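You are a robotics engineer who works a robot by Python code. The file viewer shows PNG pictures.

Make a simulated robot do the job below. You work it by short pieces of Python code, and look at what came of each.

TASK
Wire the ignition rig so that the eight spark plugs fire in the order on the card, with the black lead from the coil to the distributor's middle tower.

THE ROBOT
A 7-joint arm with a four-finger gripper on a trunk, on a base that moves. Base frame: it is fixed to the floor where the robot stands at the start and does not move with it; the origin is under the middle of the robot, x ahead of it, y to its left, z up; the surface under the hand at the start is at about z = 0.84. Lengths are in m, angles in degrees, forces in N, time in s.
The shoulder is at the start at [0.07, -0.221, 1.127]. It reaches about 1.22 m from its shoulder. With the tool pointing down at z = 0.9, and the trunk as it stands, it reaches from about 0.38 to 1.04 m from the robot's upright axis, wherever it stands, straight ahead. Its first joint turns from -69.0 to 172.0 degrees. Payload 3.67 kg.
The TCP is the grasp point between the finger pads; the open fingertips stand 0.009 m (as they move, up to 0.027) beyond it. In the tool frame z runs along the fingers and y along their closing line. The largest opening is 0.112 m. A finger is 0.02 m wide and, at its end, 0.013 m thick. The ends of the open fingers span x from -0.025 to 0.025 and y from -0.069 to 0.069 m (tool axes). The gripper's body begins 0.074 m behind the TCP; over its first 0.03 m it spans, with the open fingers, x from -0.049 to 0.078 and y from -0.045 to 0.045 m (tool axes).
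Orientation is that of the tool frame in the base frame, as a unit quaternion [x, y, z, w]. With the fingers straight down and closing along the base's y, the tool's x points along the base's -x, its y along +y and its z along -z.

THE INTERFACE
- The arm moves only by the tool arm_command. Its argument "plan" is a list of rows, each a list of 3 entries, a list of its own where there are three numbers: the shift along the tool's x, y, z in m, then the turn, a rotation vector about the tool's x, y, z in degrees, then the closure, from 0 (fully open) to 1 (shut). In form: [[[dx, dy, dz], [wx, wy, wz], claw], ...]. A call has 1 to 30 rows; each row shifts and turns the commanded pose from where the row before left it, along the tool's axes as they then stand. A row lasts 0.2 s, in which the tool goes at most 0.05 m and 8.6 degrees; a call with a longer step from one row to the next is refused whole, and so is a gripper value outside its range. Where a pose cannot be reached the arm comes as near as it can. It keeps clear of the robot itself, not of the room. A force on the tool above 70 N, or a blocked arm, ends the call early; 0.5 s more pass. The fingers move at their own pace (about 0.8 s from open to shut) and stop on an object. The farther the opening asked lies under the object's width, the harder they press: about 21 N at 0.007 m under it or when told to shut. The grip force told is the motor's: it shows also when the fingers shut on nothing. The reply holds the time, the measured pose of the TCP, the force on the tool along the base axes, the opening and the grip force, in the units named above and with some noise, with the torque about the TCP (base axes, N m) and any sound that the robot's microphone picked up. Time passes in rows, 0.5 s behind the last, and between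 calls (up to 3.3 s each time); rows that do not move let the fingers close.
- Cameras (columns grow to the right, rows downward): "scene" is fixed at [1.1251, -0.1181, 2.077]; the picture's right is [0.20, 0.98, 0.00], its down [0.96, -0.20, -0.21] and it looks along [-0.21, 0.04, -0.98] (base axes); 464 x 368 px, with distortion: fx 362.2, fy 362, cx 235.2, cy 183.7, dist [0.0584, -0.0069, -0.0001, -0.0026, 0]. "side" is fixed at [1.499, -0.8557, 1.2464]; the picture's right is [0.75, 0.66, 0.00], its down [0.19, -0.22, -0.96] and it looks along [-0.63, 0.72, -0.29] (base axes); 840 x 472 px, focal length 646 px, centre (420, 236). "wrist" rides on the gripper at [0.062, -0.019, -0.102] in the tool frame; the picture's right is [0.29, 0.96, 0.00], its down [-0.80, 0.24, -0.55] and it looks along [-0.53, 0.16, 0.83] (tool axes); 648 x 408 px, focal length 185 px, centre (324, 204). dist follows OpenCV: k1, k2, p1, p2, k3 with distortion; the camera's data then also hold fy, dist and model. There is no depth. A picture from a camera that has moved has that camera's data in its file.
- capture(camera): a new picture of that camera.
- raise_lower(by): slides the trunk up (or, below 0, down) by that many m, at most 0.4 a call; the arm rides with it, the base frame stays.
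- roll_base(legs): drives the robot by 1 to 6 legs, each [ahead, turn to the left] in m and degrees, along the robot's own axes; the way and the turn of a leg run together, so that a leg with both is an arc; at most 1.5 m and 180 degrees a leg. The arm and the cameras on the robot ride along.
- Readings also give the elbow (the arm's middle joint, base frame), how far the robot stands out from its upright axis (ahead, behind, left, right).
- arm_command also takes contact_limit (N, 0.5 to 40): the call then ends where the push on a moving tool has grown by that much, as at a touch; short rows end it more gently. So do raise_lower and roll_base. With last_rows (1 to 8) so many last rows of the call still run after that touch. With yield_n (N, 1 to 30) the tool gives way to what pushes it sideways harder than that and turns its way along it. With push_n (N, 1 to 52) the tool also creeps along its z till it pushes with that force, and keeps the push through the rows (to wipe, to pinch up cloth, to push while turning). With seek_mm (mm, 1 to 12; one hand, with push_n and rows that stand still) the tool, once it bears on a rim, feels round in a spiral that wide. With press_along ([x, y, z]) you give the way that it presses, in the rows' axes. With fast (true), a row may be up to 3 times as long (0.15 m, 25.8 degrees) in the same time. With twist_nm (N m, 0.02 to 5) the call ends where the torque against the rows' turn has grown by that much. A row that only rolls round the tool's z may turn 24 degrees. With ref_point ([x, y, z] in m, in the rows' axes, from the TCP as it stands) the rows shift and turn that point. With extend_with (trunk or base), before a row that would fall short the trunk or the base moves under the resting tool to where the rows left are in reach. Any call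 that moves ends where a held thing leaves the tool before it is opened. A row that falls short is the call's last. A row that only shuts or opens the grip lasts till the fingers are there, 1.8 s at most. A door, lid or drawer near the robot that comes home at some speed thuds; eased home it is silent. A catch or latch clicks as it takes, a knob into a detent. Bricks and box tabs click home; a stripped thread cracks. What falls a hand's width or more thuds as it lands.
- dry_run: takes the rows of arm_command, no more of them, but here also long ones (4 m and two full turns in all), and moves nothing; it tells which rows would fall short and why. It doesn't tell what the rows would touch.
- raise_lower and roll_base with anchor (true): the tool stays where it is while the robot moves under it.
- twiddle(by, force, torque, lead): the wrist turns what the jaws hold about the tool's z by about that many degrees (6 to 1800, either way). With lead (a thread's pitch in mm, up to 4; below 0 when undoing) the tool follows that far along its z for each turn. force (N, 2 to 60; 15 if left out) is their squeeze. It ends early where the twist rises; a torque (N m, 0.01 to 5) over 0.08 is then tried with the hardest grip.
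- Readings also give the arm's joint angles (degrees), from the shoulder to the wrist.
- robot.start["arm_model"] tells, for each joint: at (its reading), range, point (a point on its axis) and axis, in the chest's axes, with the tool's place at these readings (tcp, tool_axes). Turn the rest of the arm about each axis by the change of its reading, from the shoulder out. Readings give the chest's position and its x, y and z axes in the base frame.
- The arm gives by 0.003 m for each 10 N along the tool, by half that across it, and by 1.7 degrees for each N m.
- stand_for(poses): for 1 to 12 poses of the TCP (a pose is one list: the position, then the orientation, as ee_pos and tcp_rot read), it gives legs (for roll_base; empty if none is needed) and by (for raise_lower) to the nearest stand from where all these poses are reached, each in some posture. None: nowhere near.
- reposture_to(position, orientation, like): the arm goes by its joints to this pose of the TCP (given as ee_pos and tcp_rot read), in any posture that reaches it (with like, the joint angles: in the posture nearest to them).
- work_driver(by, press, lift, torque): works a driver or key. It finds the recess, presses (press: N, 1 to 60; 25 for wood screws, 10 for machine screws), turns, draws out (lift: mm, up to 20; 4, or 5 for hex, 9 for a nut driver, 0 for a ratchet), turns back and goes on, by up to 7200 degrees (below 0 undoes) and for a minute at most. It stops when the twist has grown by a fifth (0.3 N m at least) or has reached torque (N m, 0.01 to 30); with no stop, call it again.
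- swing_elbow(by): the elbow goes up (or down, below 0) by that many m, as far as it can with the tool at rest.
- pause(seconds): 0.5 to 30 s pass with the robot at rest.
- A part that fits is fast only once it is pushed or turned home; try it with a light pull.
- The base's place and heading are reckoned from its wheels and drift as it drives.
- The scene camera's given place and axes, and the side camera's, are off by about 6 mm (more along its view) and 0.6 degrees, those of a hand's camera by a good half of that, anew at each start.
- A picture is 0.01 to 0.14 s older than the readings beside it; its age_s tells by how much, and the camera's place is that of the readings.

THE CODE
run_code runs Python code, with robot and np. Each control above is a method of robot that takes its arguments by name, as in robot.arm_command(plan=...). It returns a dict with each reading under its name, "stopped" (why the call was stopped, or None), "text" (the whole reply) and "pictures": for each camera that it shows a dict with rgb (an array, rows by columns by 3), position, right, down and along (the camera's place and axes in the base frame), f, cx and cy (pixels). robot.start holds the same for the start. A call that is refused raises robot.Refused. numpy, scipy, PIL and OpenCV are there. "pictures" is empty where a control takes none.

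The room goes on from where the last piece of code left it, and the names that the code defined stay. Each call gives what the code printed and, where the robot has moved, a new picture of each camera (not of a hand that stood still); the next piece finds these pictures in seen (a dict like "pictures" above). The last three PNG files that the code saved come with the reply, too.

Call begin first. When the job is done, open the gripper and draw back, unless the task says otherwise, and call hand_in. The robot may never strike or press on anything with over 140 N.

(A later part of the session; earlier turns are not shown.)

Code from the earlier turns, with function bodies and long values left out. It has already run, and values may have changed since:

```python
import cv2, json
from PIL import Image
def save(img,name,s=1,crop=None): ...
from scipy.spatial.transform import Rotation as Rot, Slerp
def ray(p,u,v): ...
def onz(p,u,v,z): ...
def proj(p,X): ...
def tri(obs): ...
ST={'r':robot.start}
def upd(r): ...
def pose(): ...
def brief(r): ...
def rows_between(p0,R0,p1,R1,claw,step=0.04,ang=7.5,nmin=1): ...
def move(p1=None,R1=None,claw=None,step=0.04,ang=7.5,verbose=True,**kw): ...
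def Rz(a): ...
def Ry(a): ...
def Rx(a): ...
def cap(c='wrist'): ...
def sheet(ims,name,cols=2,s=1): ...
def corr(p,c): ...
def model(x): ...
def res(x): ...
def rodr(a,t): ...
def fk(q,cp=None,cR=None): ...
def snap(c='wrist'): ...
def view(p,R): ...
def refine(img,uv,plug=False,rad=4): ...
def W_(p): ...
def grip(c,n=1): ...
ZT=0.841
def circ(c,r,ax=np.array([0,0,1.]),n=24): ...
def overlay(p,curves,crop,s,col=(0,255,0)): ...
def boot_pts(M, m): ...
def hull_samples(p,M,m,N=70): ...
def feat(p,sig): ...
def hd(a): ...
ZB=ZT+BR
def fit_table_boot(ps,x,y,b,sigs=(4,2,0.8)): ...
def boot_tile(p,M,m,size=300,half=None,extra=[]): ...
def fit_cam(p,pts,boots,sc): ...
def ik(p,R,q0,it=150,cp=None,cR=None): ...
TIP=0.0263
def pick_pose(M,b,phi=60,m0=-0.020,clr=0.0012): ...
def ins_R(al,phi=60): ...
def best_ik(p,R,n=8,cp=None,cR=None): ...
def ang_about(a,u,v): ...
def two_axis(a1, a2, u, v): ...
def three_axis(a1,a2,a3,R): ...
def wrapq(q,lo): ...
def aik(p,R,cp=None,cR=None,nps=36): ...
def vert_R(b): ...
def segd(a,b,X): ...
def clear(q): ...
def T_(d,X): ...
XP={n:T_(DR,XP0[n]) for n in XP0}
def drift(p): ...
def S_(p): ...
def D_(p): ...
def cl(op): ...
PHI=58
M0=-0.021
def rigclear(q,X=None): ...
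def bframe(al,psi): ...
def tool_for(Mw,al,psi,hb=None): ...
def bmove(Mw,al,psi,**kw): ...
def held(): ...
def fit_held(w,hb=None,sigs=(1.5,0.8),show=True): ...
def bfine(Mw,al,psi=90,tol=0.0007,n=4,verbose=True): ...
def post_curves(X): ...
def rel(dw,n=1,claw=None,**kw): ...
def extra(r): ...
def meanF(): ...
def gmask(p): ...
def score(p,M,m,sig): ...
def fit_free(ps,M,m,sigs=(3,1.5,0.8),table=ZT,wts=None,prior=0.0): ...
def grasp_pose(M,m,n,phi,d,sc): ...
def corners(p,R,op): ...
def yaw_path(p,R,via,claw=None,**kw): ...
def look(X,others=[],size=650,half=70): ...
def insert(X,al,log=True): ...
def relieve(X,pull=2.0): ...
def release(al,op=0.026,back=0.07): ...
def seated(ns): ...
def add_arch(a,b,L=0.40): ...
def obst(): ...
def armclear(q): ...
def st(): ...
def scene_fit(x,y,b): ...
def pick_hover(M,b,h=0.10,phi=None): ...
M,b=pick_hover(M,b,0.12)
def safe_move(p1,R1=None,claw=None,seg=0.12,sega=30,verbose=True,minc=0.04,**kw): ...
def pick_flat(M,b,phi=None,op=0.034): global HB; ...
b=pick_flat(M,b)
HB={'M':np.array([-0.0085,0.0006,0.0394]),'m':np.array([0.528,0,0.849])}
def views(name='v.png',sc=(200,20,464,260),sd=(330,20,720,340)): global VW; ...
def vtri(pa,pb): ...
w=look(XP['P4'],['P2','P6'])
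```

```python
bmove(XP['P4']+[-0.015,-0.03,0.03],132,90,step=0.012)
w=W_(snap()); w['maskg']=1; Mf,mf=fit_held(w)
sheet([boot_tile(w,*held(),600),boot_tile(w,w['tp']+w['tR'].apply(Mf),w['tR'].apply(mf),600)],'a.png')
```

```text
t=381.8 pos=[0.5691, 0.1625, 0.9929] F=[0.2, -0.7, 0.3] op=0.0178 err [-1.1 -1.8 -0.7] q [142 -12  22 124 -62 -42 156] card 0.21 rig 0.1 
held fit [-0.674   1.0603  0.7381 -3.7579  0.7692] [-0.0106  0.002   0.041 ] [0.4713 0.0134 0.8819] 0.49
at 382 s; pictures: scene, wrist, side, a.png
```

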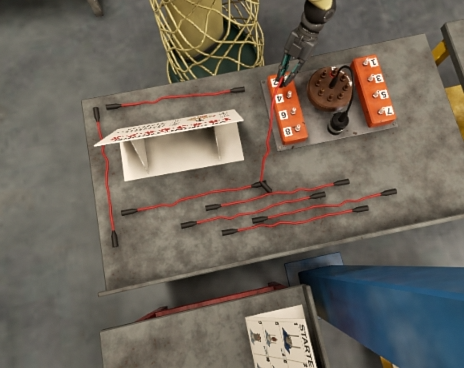

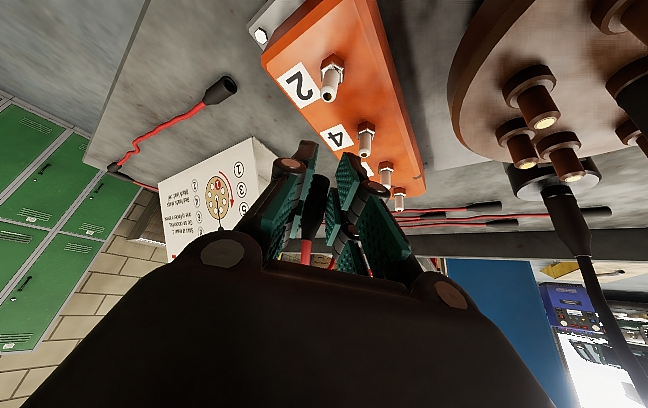

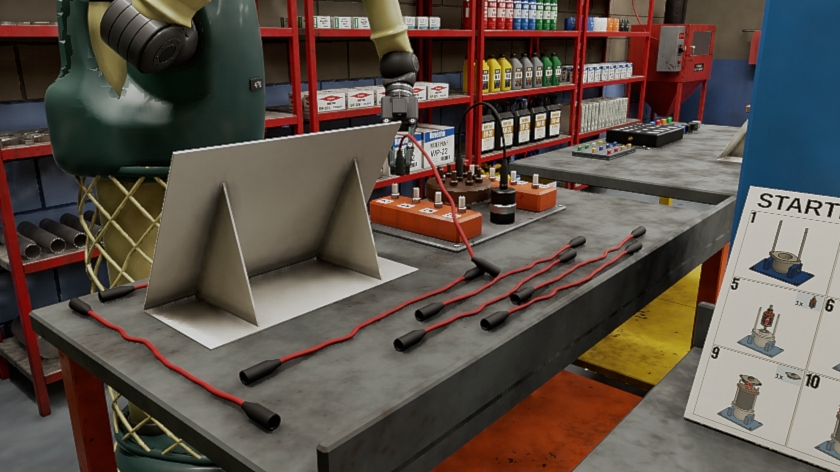

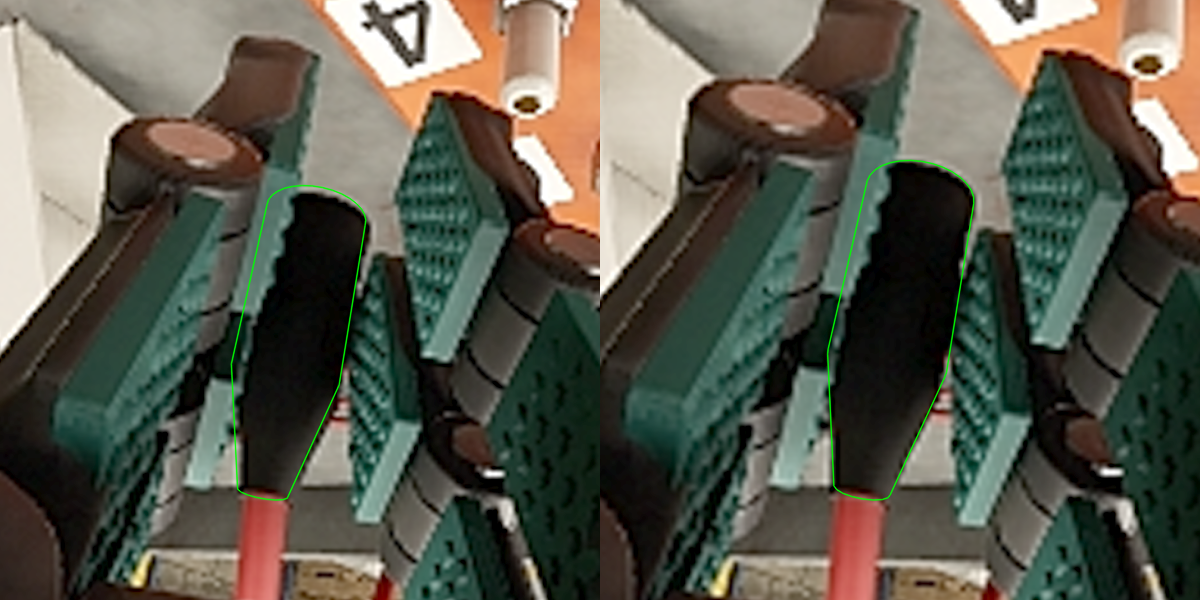

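```python
HB={'M':np.array([-0.0095,0.0003,0.0398]),'m':np.array([0.51,0,0.86])}
X=XP['P4']+pose()[1].apply([0,0.001,0])
bmove(X+[0,0,0.02],132,90,step=0.012)
bfine(X+[0,0,0.008],132,tol=0.001,n=2)
ok=insert(X,132)
if ok:
    relieve(X); release(132,back=0.05); seated(['P4'])
else: look(X)
```

```text
t=383.6 pos=[0.5877, 0.1931, 0.9865] F=[0.7, -0.4, -1.1] op=0.0178 err [ 1.9 -2.4  2.5] q [139 -11  23 119 -61 -44 153] card 0.22 rig 0.07 
fine 1 [0.6 0.6 0.7] [ 0.0009 -0.0047 -0.9998]
[0.1 0.3 6.3] [ 0.2 -0.6  0. ] [0.05, 0.05, -0.02] 0.0178 []
[-0.4  0.5  3. ] [ 0.2 -0.6  0.1] [0.04, 0.03, -0.04] 0.0178 []
[-1.1  0.  -0.6] [ 0.5 -0.2 -0. ] [0.02, 0.01, 0.01] 0.0178 []
[-1.   1.  -3.9] [ 0.7 -0.7  0.3] [0.01, -0.03, 0.0] 0.0178 []
[-0.3  0.8 -8.4] [ 1.1  0.  -0.2] [0.03, -0.06, 0.05] 0.0178 []
[ 0.6  1.8 -9.9] [3. 1. 2.] [0.03, -0.16, 0.06] 0.0178 []
[  0.7   0.  -11. ] [ 1.  -0.   3.1] [-0.01, -0.08, 0.04] 0.0178 []
[ -0.3   0.9 -15.2] [ 2.8 -0.3  2.6] [-0.06, -0.06, 0.02] 0.0178 []
[ -0.5   1.4 -15.4] [ 0.4 -0.4  6.3] [-0.16, -0.12, -0.02] 0.0178 []
[ -0.3   1.7 -16. ] [-0.6 -1.2 10. ] [-0.25, -0.12, 0.01] 0.0178 []
[ -0.3   1.7 -16.5] [-2.3 -1.  12.6] [-0.26, -0.13, -0.05] 0.0178 []
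[  0.2   0.5 -19.8] [-2.3  1.4  9.7] [-0.15, -0.07, -0.06] 0.0178 ['heard: snap']
[  0.9   0.2 -21.6] [-0.6 -1.2 13.7] [-0.32, -0.27, 0.02] 0.0178 []
[  1.1   0.2 -21.7] [-0.6 -1.8 19.9] [-0.49, -0.37, -0.04] 0.0178 []
snapped True ['heard: snap']
pull [ 2.4  0.2 -4.9] depth 21.6 []
t=408.0 pos=[0.5848, 0.196, 0.9424] F=[0.0, 0.3, 0.3] T=[0.0, 0.03, 0.01] op=0.0259 gf=0.1 stop=None
t=412.0 pos=[0.5499, 0.2362, 0.991] F=[-0.7, -0.8, 0.3] T=[0.0, 0.0, 0.01] op=0.0259 gf=0.2 stop=None err [ 0.1 -0.1 -0.3] 0.0
at 413 s; pictures: scene, wrist, side, s.png
```

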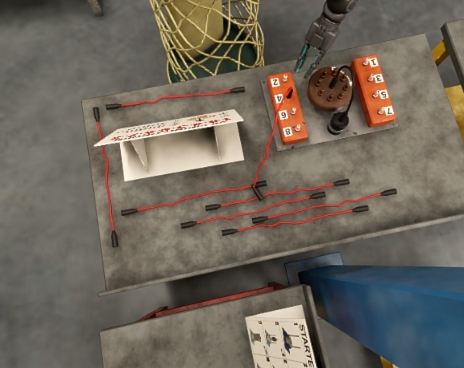

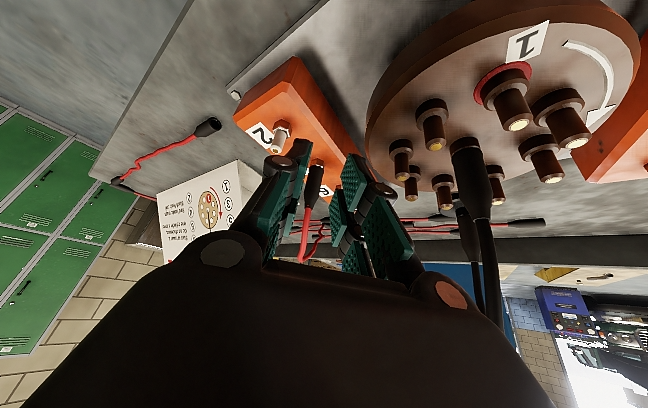

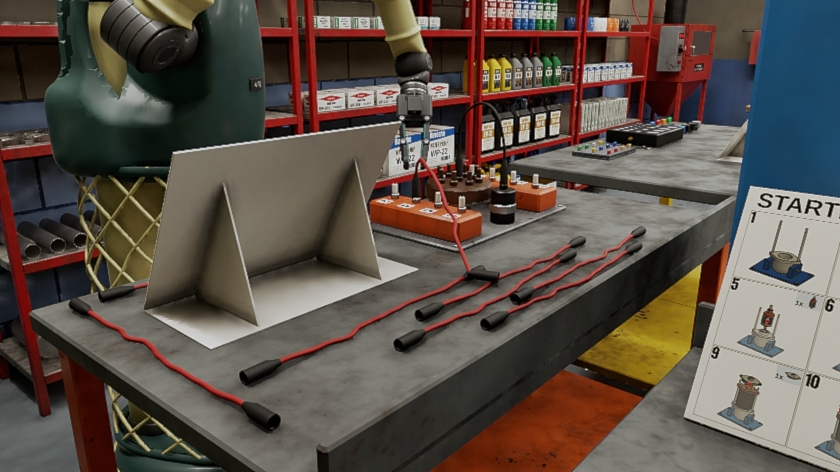

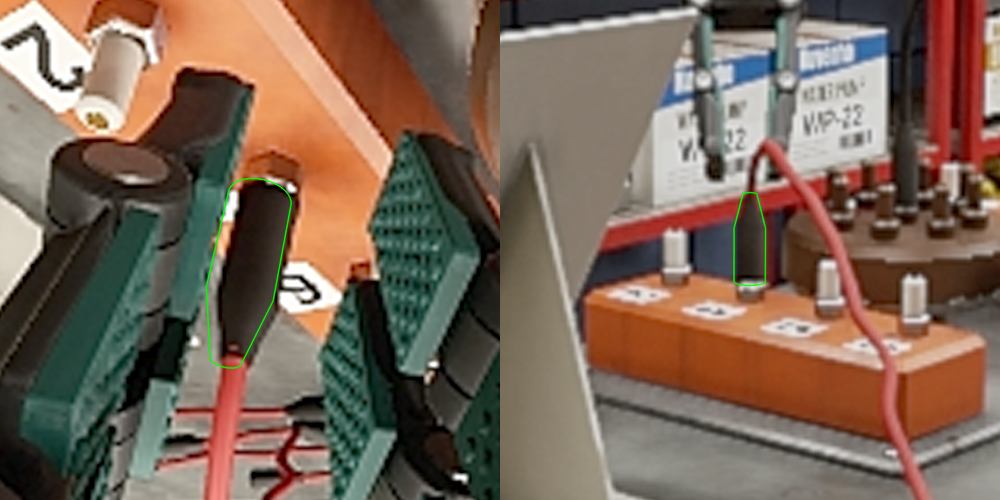

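```python
safe_move([0.55,0.22,1.16],vert_R(150),claw=cl(0.06))
safe_move([0.85,0.12,1.13],vert_R(100))
safe_move([0.93,0.07,0.98],vert_R(60))
wa=W_(snap())
safe_move([0.93,0.00,0.97],Rx(20)*vert_R(10))
wb=W_(snap())
sheet([wa['rgb'][:290,130:520],wb['rgb'][:290,130:520]],'a.png',2,2.1)
views(sc=(200,120,330,240),sd=(430,230,560,330))
```

```text
t=415.8 pos=[0.5507, 0.2186, 1.1611] F=[0.3, 1.0, -0.3] op=0.0596 err [ 0.7 -1.4  1.1] q [146  21  40 120 -47 -54 118] card 0.27 rig 0.18 
t=419.8 pos=[0.8515, 0.1174, 1.1307] F=[0.3, -0.1, -0.1] op=0.0596 err [ 1.5 -2.6  0.7] q [137  26  23  91 -41 -59 132] card 0.15 rig 0.24 
t=422.2 pos=[0.9298, 0.0721, 0.9841] F=[0.0, 0.2, 0.2] op=0.0596 err [-0.2  2.1  4.1] q [125  23  14  81 -33 -49 159] card 0.15 rig 0.24 
t=425.9 pos=[0.9313, -0.0004, 0.9672] F=[-0.4, 0.9, 0.0] op=0.0596 err [ 1.3 -0.4 -2.8] q [128  21  -7  87  20 -38 160] card 0.13 rig 0.28
at 427 s; pictures: scene, wrist, side, a.png, v.png
```

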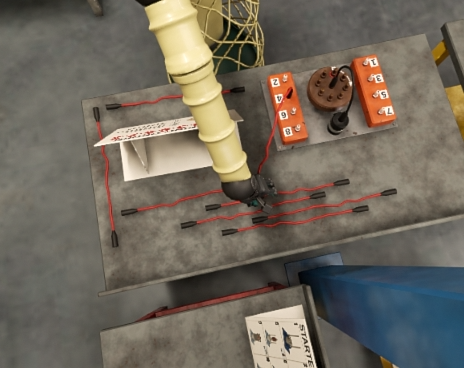

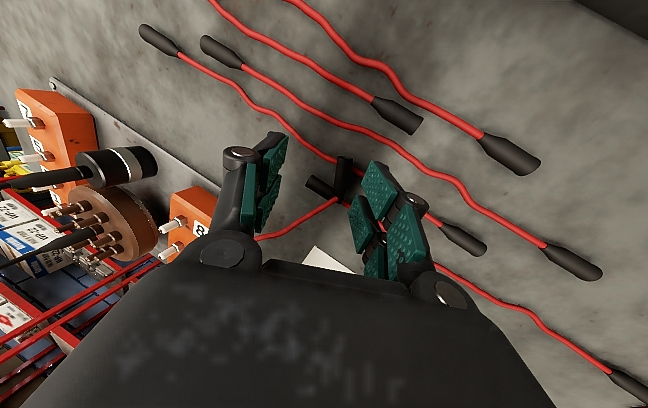

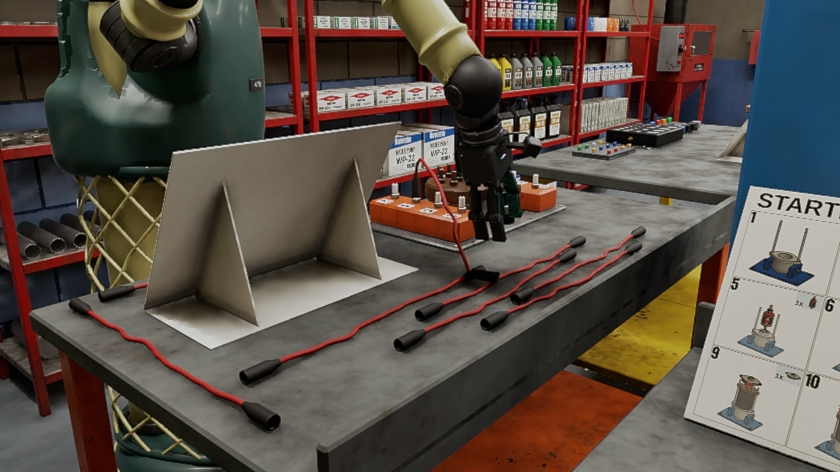

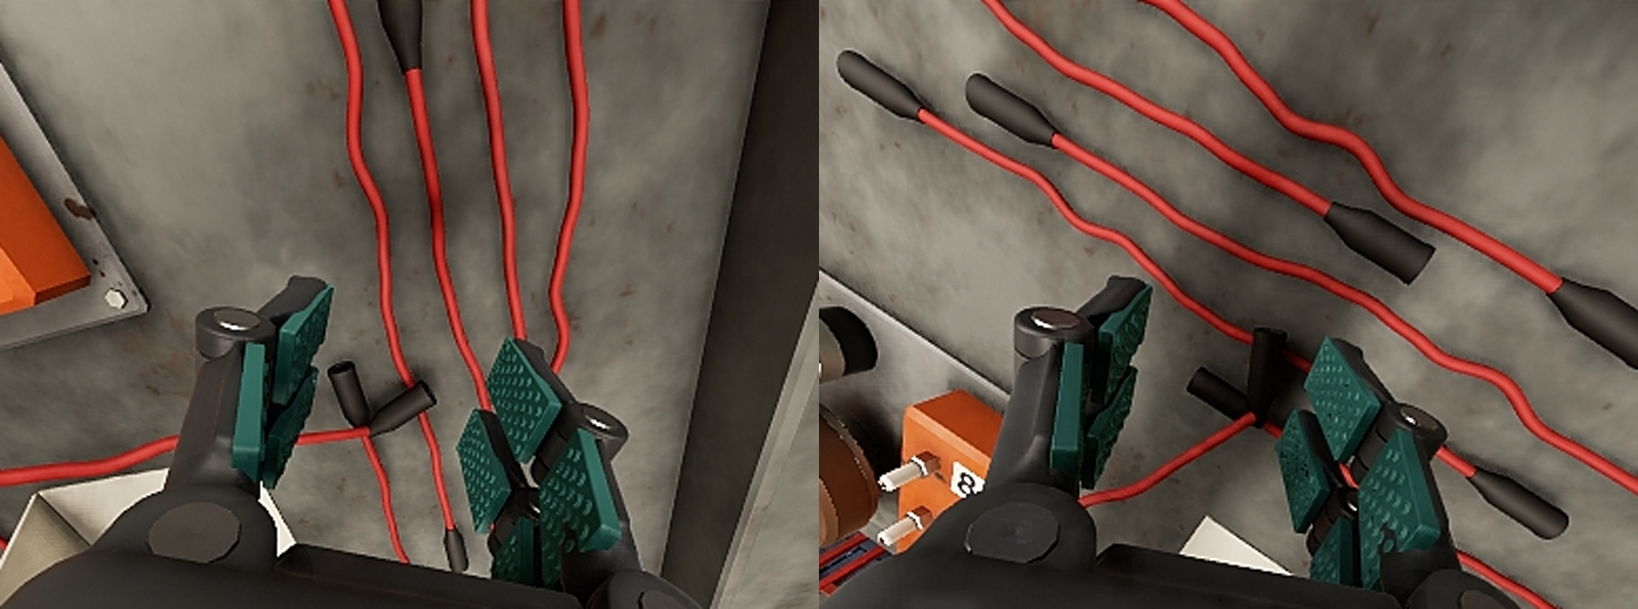

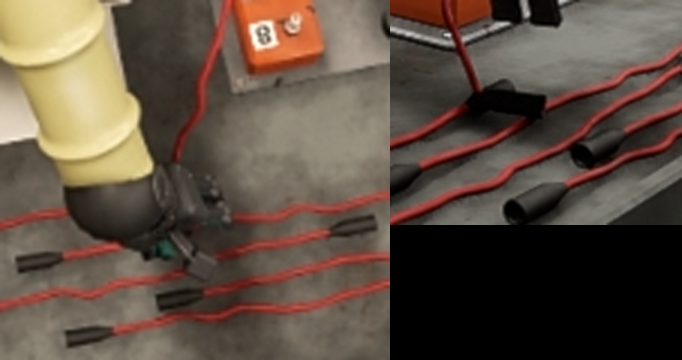

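```python
Mg,e1=tri([(wa,425/2.1+130,392/2.1),(wb,451/2.1+130,331/2.1)]); Ng,e2=tri([(wa,371/2.1+130,430/2.1),(wb,440/2.1+130,418/2.1)]); print(Mg,e1,Ng,e2)
sd=D_(snap('side'))
Mf,mf=fit_free([wa,wb,sd],Mg,Mg-Ng,(1.5,0.8),table=None,wts=[1,1,0.5])
sheet([boot_tile(q,Mf,mf,450) for q in (wa,wb,sd)],'a.png',3)
```

```text
[0.9305 0.0079 0.8566] [0.0012, 0.0012] [ 0.8845 -0.0128  0.8591] [0.0012, 0.0012]
free fit [0.9319 0.008  0.8576] [ 0.9041  0.4265 -0.0261] az 25.3 psi 1.5 [np.float64(0.44), np.float64(0.17), np.float64(0.21)]
at 428 s; pictures: scene, wrist, side, a.png
```

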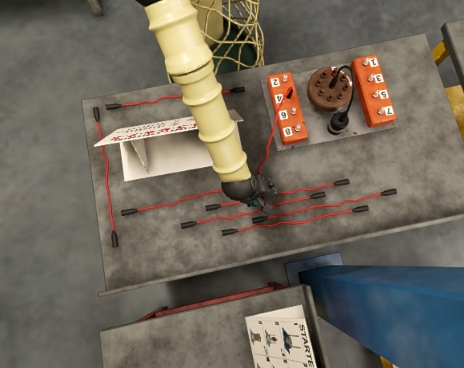

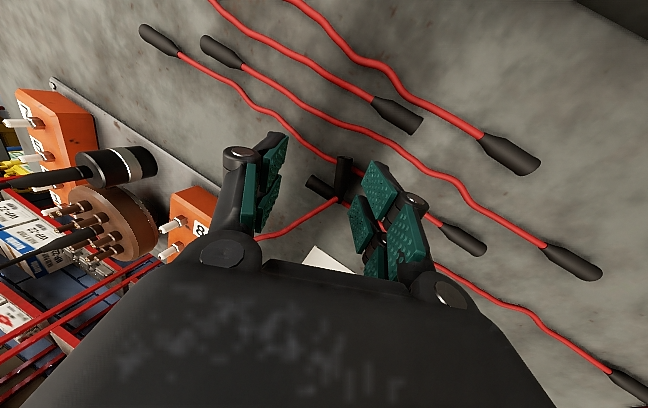

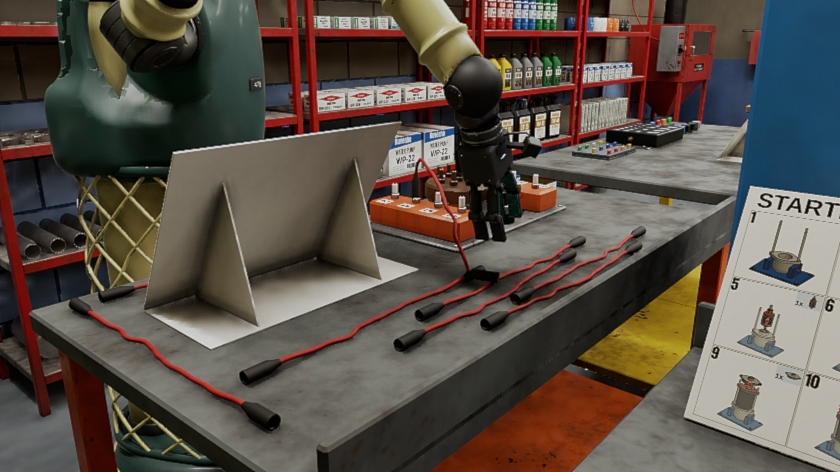

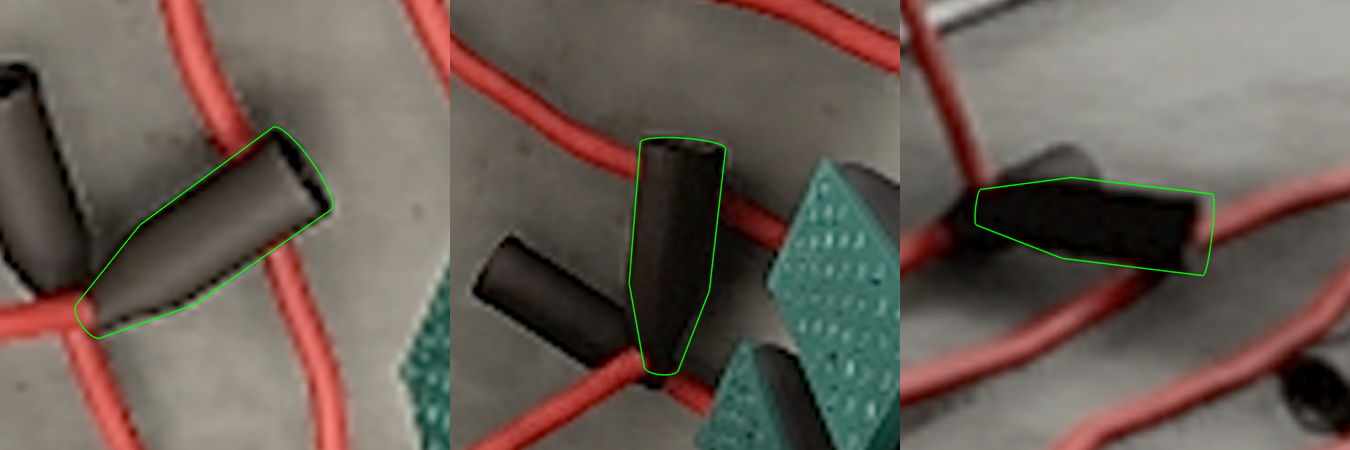

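```python
Rv=vert_R(205.3)
c=Mf-mf*0.009; pk=np.array([c[0],c[1],0.8505+TIP])
safe_move([0.93,0.02,1.0],vert_R(100),claw=cl(0.032))
safe_move(pk+[0,0,0.06],Rv)
move(pk+[0,0,0.02],Rv,step=0.015)
w=W_(snap()); t1=boot_tile(w,Mf,mf,450)
move(pk,Rv,step=0.004,contact_limit=3.5)
grip(1.0,2)
p,R=pose(); safe_move(p+[0,0,0.05],R,step=0.015)
w=W_(snap()); t2=boot_tile(w,Mf+pose()[0]-p,mf,450); sheet([t1,t2],'a.png')
```

```text
t=433.1 pos=[0.9302, 0.0214, 0.9998] F=[0.5, 0.5, 0.3] op=0.0315 err [ 0.2  1.4 -0.2] q [129  15  -2  84 -11 -44 102] card 0.14 rig 0.27 
t=438.0 pos=[0.9258, 0.0025, 0.9348] F=[-1.4, -0.7, 0.2] op=0.0315 err [ 2.  -1.6 -2. ] q [123  32  17  85 -45 -47  17] card 0.11 rig 0.24 
t=439.1 pos=[0.9219, 0.0037, 0.8989] F=[0.1, 0.2, 0.0] T=[0.01, 0.01, -0.01] op=0.0315 gf=0.1 stop=None err [-1.9 -0.4  2.1] 0.63
t=441.3 pos=[0.9234, 0.0057, 0.875] F=[-0.9, 0.1, 0.8] T=[0.02, -0.03, 0.0] op=0.0315 gf=0.0 stop=None err [-0.4  1.6 -1.8] 0.29
t=442.0 pos=[0.923, 0.0052, 0.8762] F=[0.7, 0.3, -0.2] T=[-0.01, -0.02, 0.03] op=0.0191 gf=20.9 stop=None
t=443.2 pos=[0.9254, 0.0077, 0.925] F=[0.2, 0.5, -0.6] op=0.0191 err [ 2.4  2.5 -1.2] q [122  32  17  85 -46 -47  18] card 0.1 rig 0.23
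at 444 s; pictures: scene, wrist, side, a.png
```

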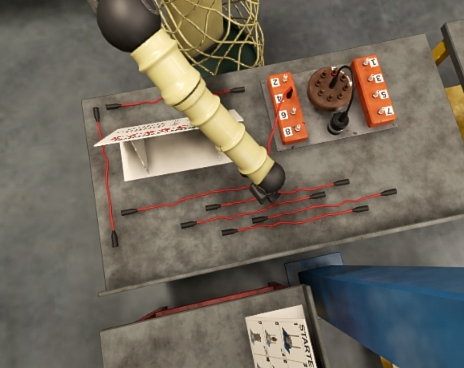

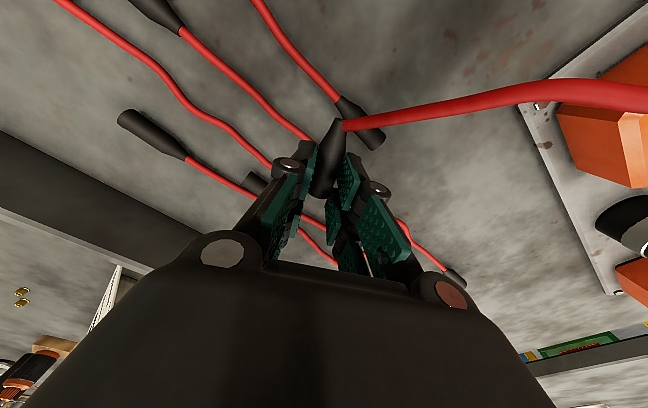

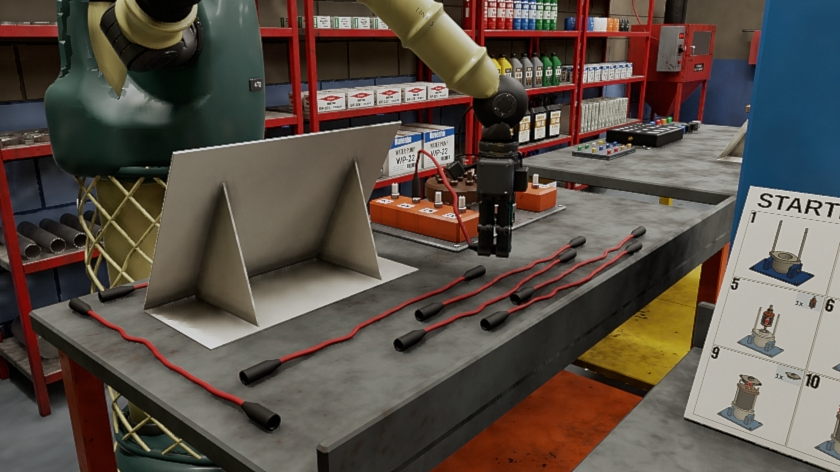

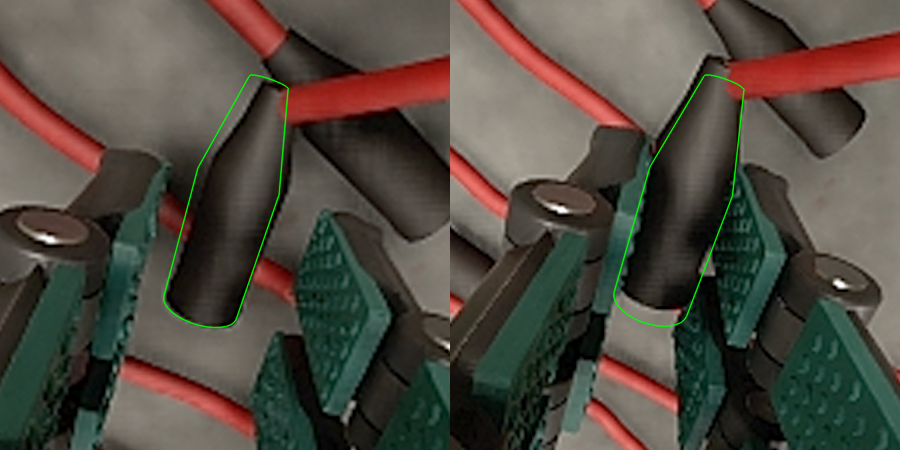

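```python
Rv=vert_R(272)
safe_move([0.90,0.15,0.95],vert_R(240),step=0.02)
safe_move([0.872,0.29,0.93],Rv,step=0.02)
move([0.872,0.29,0.885],Rv,step=0.015)
move([0.872,0.29,0.867],Rv,step=0.003,contact_limit=3)
grip(cl(0.036),2)
safe_move([0.872,0.29,0.96],Rv,step=0.02)
w=W_(snap()); M,b,sc=fit_table_boot([w],0.872,0.297,92); print(M,b,sc)
sheet([boot_tile(w,M,hd(b),450)],'a.png'); views()
```

```text
t=446.1 pos=[0.901, 0.1504, 0.952] F=[0.7, -0.1, 0.1] op=0.0188 err [1.  0.4 2. ] q [118  25  28  81 -48 -52  -6] card 0.13 rig 0.18 
t=448.8 pos=[0.8712, 0.2872, 0.929] F=[-0.3, 0.0, 0.3] op=0.0188 err [-0.8 -2.8 -1. ] q [110  16  37  73 -51 -56 -30] card 0.15 rig 0.1 
t=449.8 pos=[0.873, 0.2917, 0.8829] F=[-0.1, -0.2, -0.7] T=[0.03, -0.04, 0.0] op=0.0188 gf=20.8 stop=None err [ 1.   1.7 -2.1] 0.28
t=451.8 pos=[0.8722, 0.2902, 0.8691] F=[-0.4, 0.2, 2.6] T=[-0.04, 0.02, 0.0] op=0.0188 gf=20.5 stop=stopped in row 6: the force on the tool changed by as much as was asked; the commanded pose now lies on the row's line, as far along as the tool got err [0.2 0.2 2.1] 0.36
t=452.5 pos=[0.8718, 0.2902, 0.8693] F=[-0.4, -0.3, -0.1] T=[-0.02, 0.04, -0.01] op=0.0363 gf=0.0 stop=None
t=454.1 pos=[0.8715, 0.2863, 0.9609] F=[0.6, -0.3, 0.0] op=0.0363 err [-0.5 -3.7  0.9] q [112  16  37  74 -51 -57 -30] card 0.17 rig 0.1 
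[0.8586 0.2882 0.8505] 131.80696291323306 0.20957041425579837
at 456 s; pictures: scene, wrist, side, a.png, v.png
```

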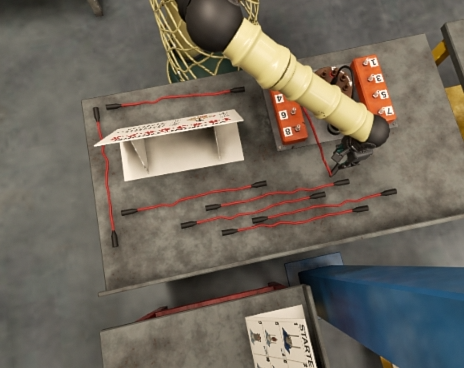

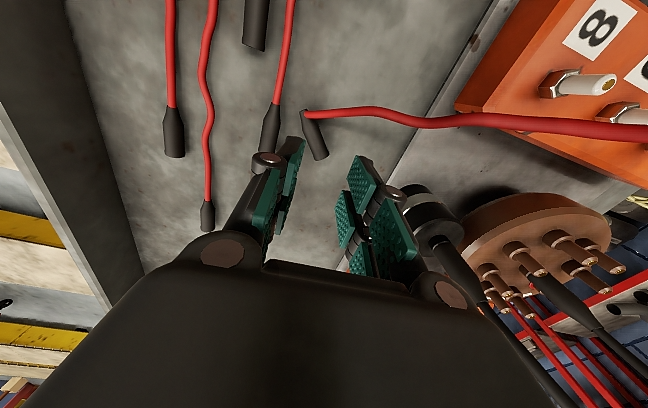

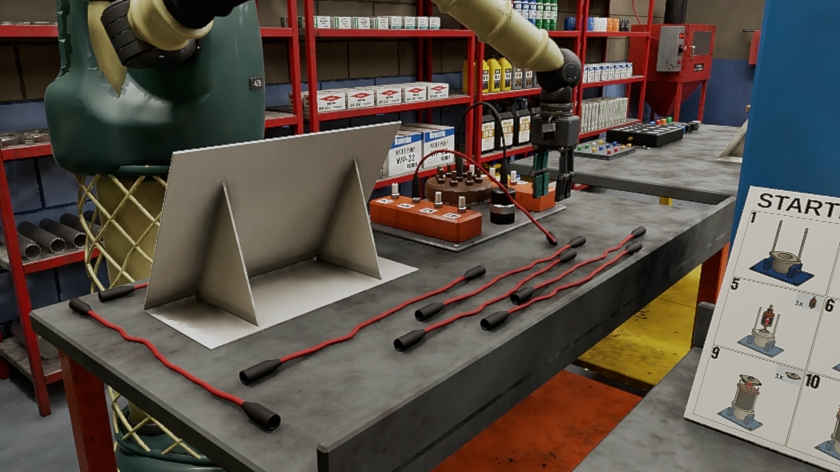

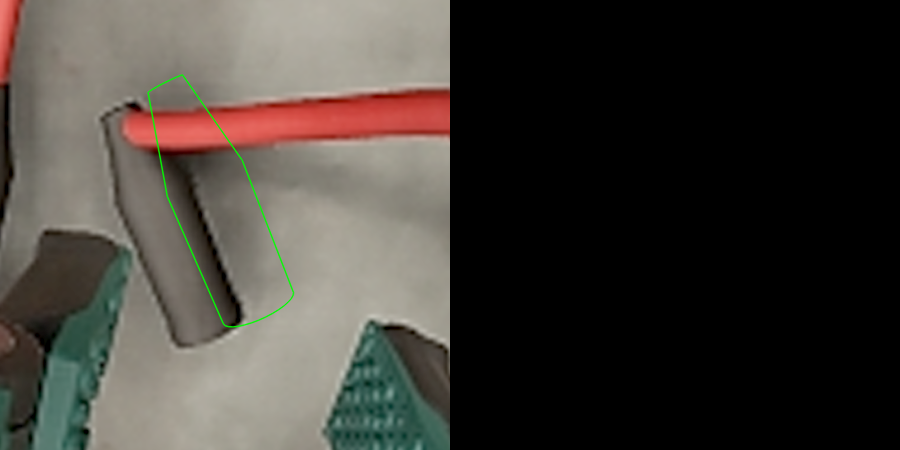

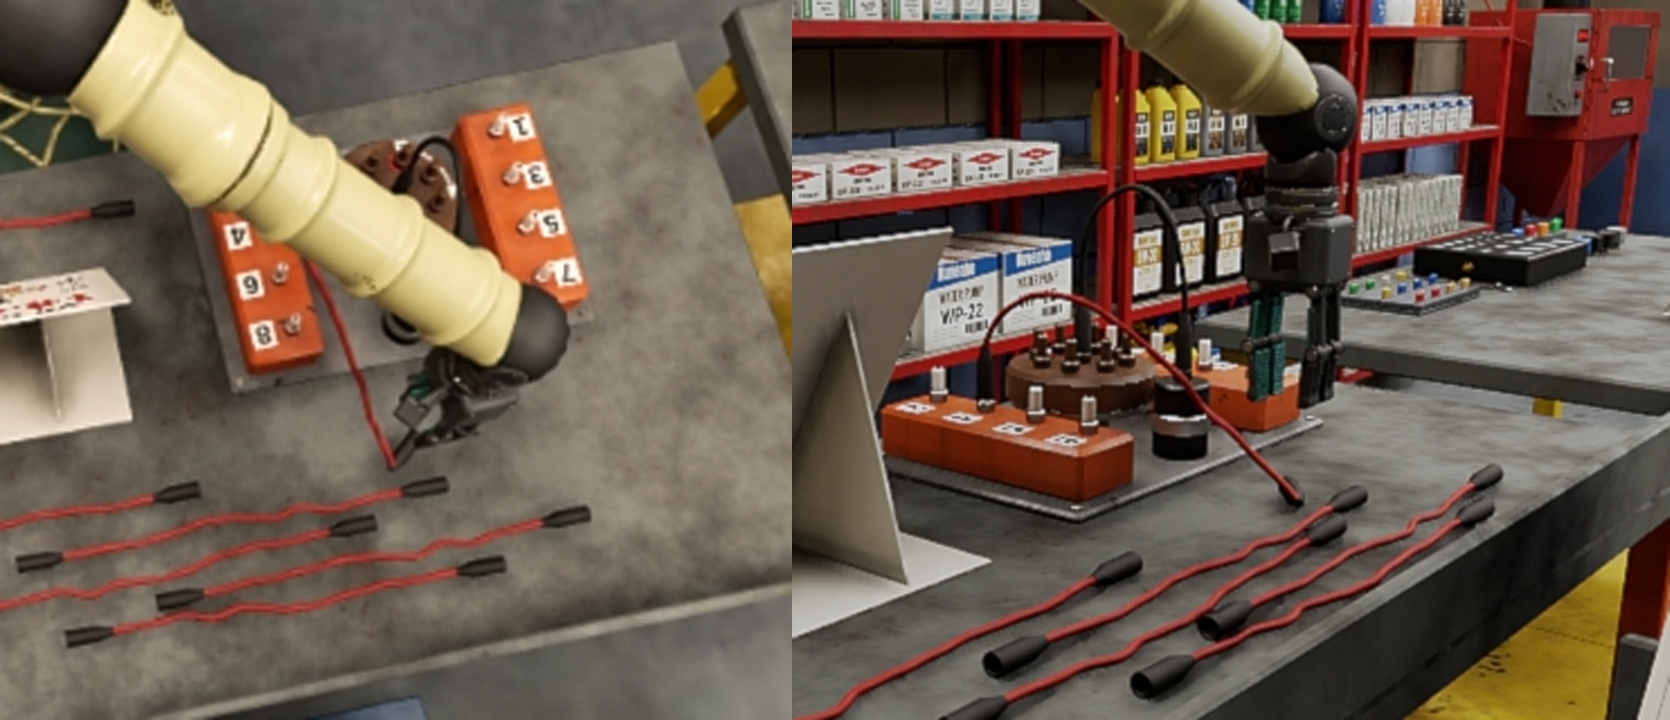

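```python
sd=D_(snap('side')); sc_=S_(snap('scene'))
A_=onz(w,322,158,ZB); N_=onz(w,304,111,ZB); print(A_,N_)
safe_move([0.885,0.27,0.94],vert_R(305),step=0.02); wb=W_(snap())
Mf,mf=fit_free([w,wb],A_,A_-N_,(3,1.5,0.8),table=None)
sheet([boot_tile(q,Mf,mf,450) for q in (w,wb,sd)],'a.png',3)
```

```text
[0.8682 0.2986 0.8505] [0.9019 0.2561 0.8505]
t=458.7 pos=[0.884, 0.2707, 0.94] F=[-0.3, 0.3, -0.1] op=0.0363 err [-1.   0.7  0. ] q [109  20  42  73 -56 -60 -63] card 0.14 rig 0.12 
free fit [0.8684 0.2962 0.8531] [-0.6315  0.7645 -0.129 ] az 129.6 psi 7.4 [np.float64(0.52), np.float64(0.55)]
at 459 s; pictures: scene, wrist, side, a.png
```

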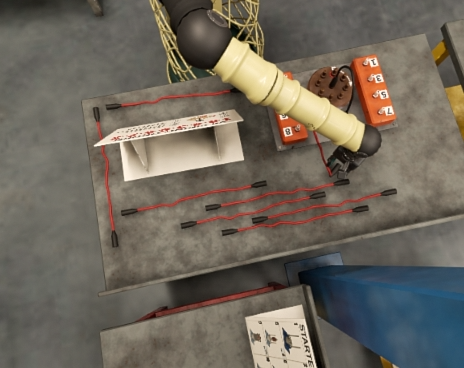

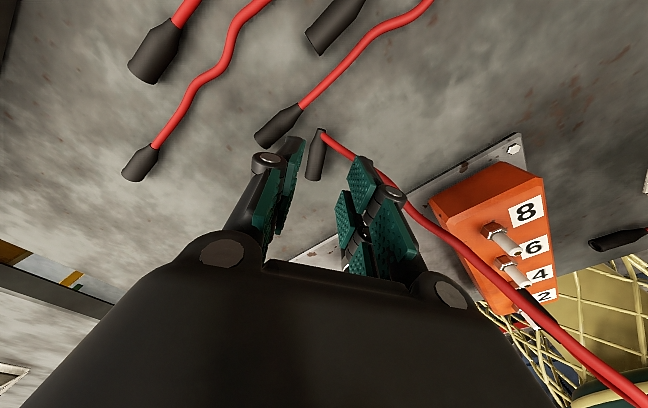

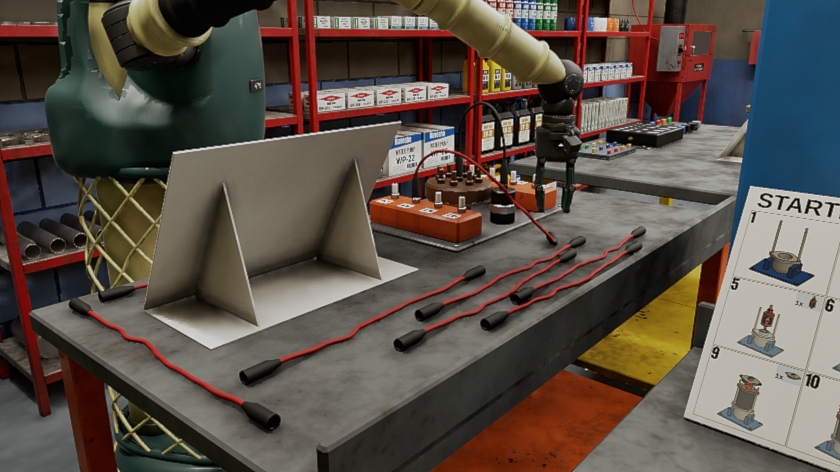

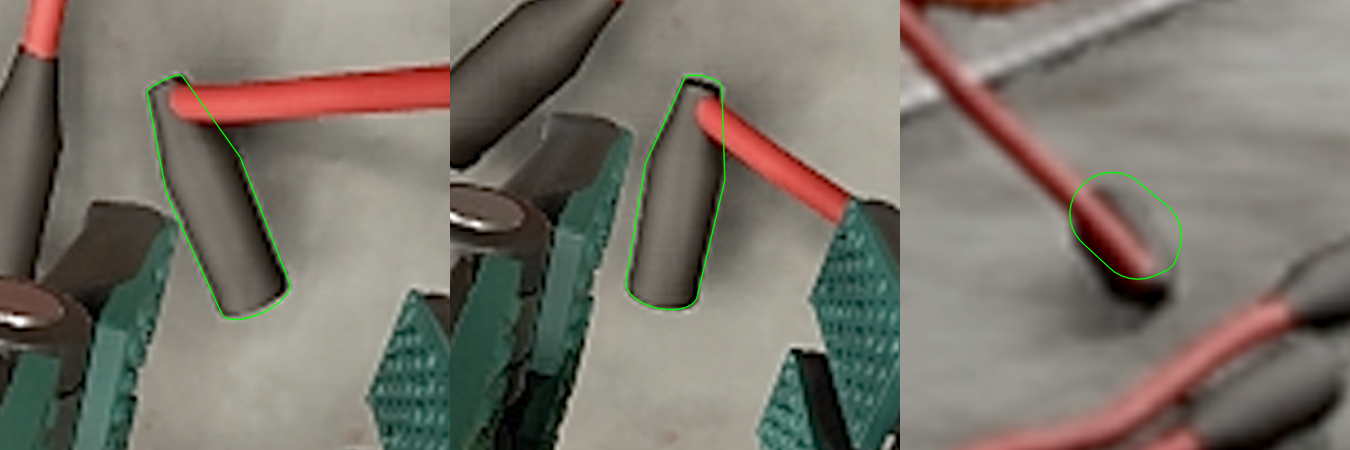

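```python
Mf,mf=fit_free([w,wb,sd],Mf+[0,0,0.002],mf+[0,0,0.3],(2,0.8),table=None,wts=[1,1,0.5])
t=[boot_tile(q,Mf,mf,400) for q in (w,wb,sd)]
az=np.degrees(np.arctan2(mf[1],mf[0])); Rv=vert_R(az+180)
c=Mf-mf*0.003; pk=np.array([c[0],c[1],ZT+0.003+TIP])
safe_move(pk+[0,0,0.04],Rv,claw=cl(0.032),step=0.02)
move(pk,Rv,step=0.005,contact_limit=3.5)
grip(1.0,2)
p,R=pose(); safe_move(p+[0,0,0.03],R,step=0.015)
w=W_(snap()); t.append(boot_tile(w,Mf+pose()[0]-p,mf,400)); sheet(t,'a.png',4)
```

```text
free fit [0.8677 0.2971 0.852 ] [-0.6438  0.7648 -0.0234] az 130.1 psi 1.3 [np.float64(0.48), np.float64(0.52), np.float64(0.27)]
t=460.2 pos=[0.8697, 0.2961, 0.9105] F=[-0.2, 0.0, -0.4] op=0.0323 err [0.  1.3 0.2] q [107  18  42  72 -57 -58 -66] card 0.13 rig 0.09 
t=462.3 pos=[0.8707, 0.2936, 0.8703] F=[-0.2, 0.1, -0.8] T=[0.02, 0.01, -0.01] op=0.0323 gf=0.1 stop=None err [ 1.  -1.2  0. ] 0.01
t=463.3 pos=[0.8692, 0.2934, 0.8703] F=[0.0, -0.8, 0.2] T=[0.0, 0.02, -0.02] op=0.0182 gf=20.1 stop=None
t=464.5 pos=[0.8703, 0.2963, 0.8999] F=[0.4, -0.5, 0.1] op=0.0182 err [ 1.1  2.9 -0.4] q [106  18  43  72 -58 -58 -66] card 0.12 rig 0.09
at 465 s; pictures: scene, wrist, side, a.png
```

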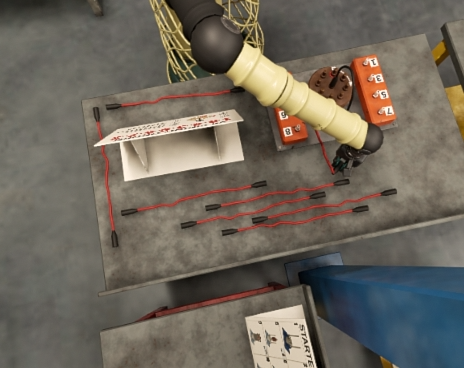

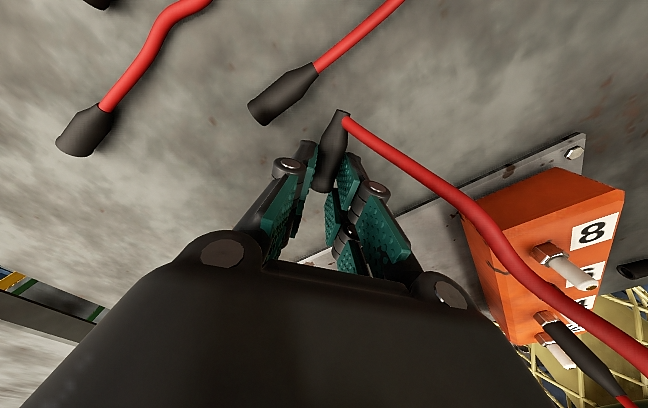

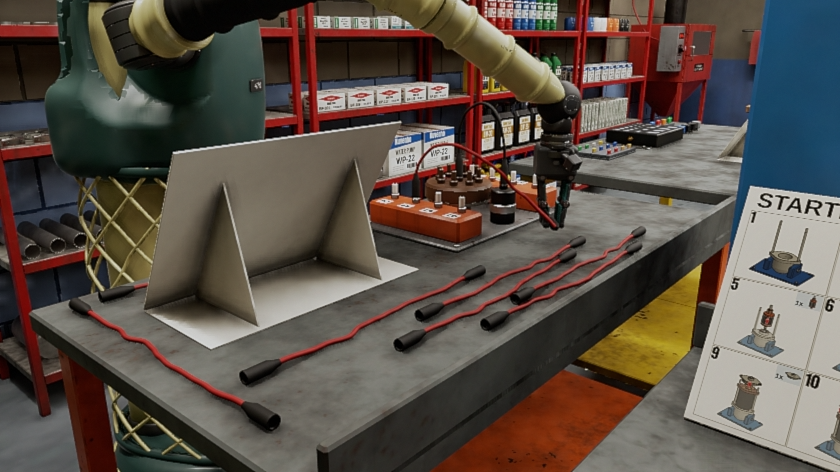

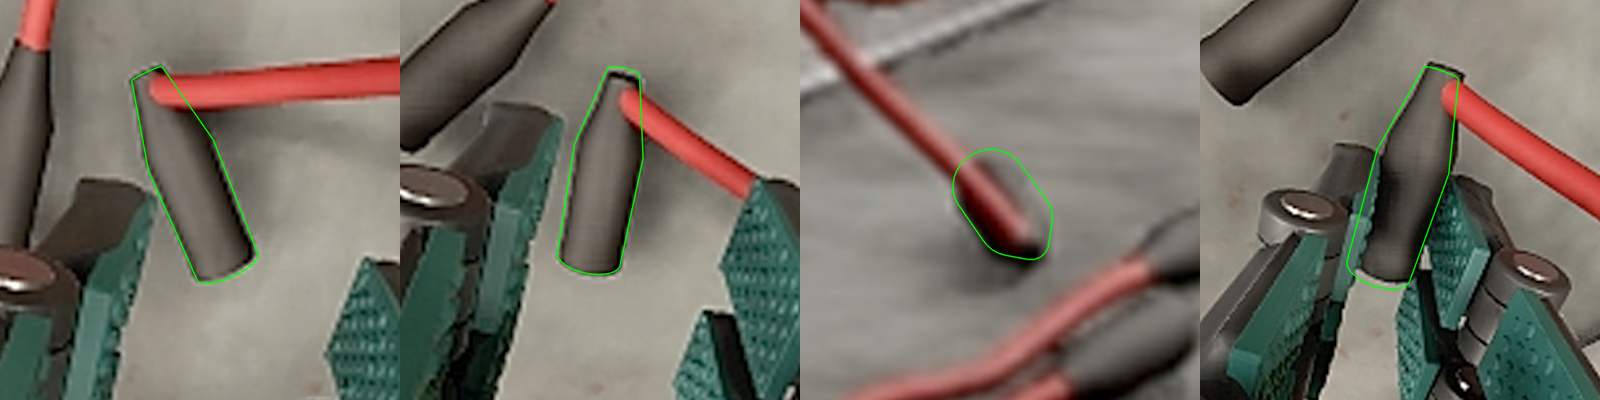

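```python
Rv=vert_R(260)
safe_move([0.895,0.39,0.90],Rv,step=0.015); print(meanF())
move([0.902,0.412,0.885],Rv,step=0.006,contact_limit=3); print(meanF())
move([0.902,0.412,0.868],Rv,step=0.003,contact_limit=3)
grip(cl(0.036),2)
safe_move([0.902,0.40,0.96],Rv,step=0.02)
w=W_(snap()); M,b,sc=fit_table_boot([w],0.902,0.413,80); print(M,b,sc)
sheet([boot_tile(w,M,hd(b),450)],'a.png'); views()
```

```text
t=467.6 pos=[0.8972, 0.3885, 0.8999] F=[0.6, -0.3, 0.3] op=0.0182 err [ 2.2 -1.5 -0.1] q [102   5  39  52 -45 -62 -24] card 0.16 rig 0.1 
[ 0.23 -0.08 -0.28]
t=469.6 pos=[0.8992, 0.4117, 0.8851] F=[-1.0, 0.8, -0.4] T=[-0.03, -0.03, -0.02] op=0.0182 gf=20.6 stop=None err [-2.8 -0.3  0.1] 0.33
[-0.06 -0.17  0.27]
t=472.1 pos=[0.9027, 0.4129, 0.869] F=[-0.7, -0.2, 0.6] T=[0.0, 0.0, 0.02] op=0.0182 gf=21.3 stop=stopped in row 6: the force on the tool changed by as much as was asked; the commanded pose now lies on the row's line, as far along as the tool got err [0.7 0.9 1. ] 0.32
t=472.9 pos=[0.903, 0.4128, 0.8686] F=[-0.6, -0.9, -0.5] T=[0.02, 0.01, -0.02] op=0.0356 gf=0.1 stop=None
t=474.4 pos=[0.9004, 0.4015, 0.9591] F=[0.4, -0.1, 0.3] op=0.0356 err [-1.6  1.5 -0.9] q [105   4  39  51 -43 -66 -25] card 0.19 rig 0.13 
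[0.8895 0.3828 0.8505] 34.904951553447916 0.6514419435608954
at 476 s; pictures: scene, wrist, side, a.png, v.png
```

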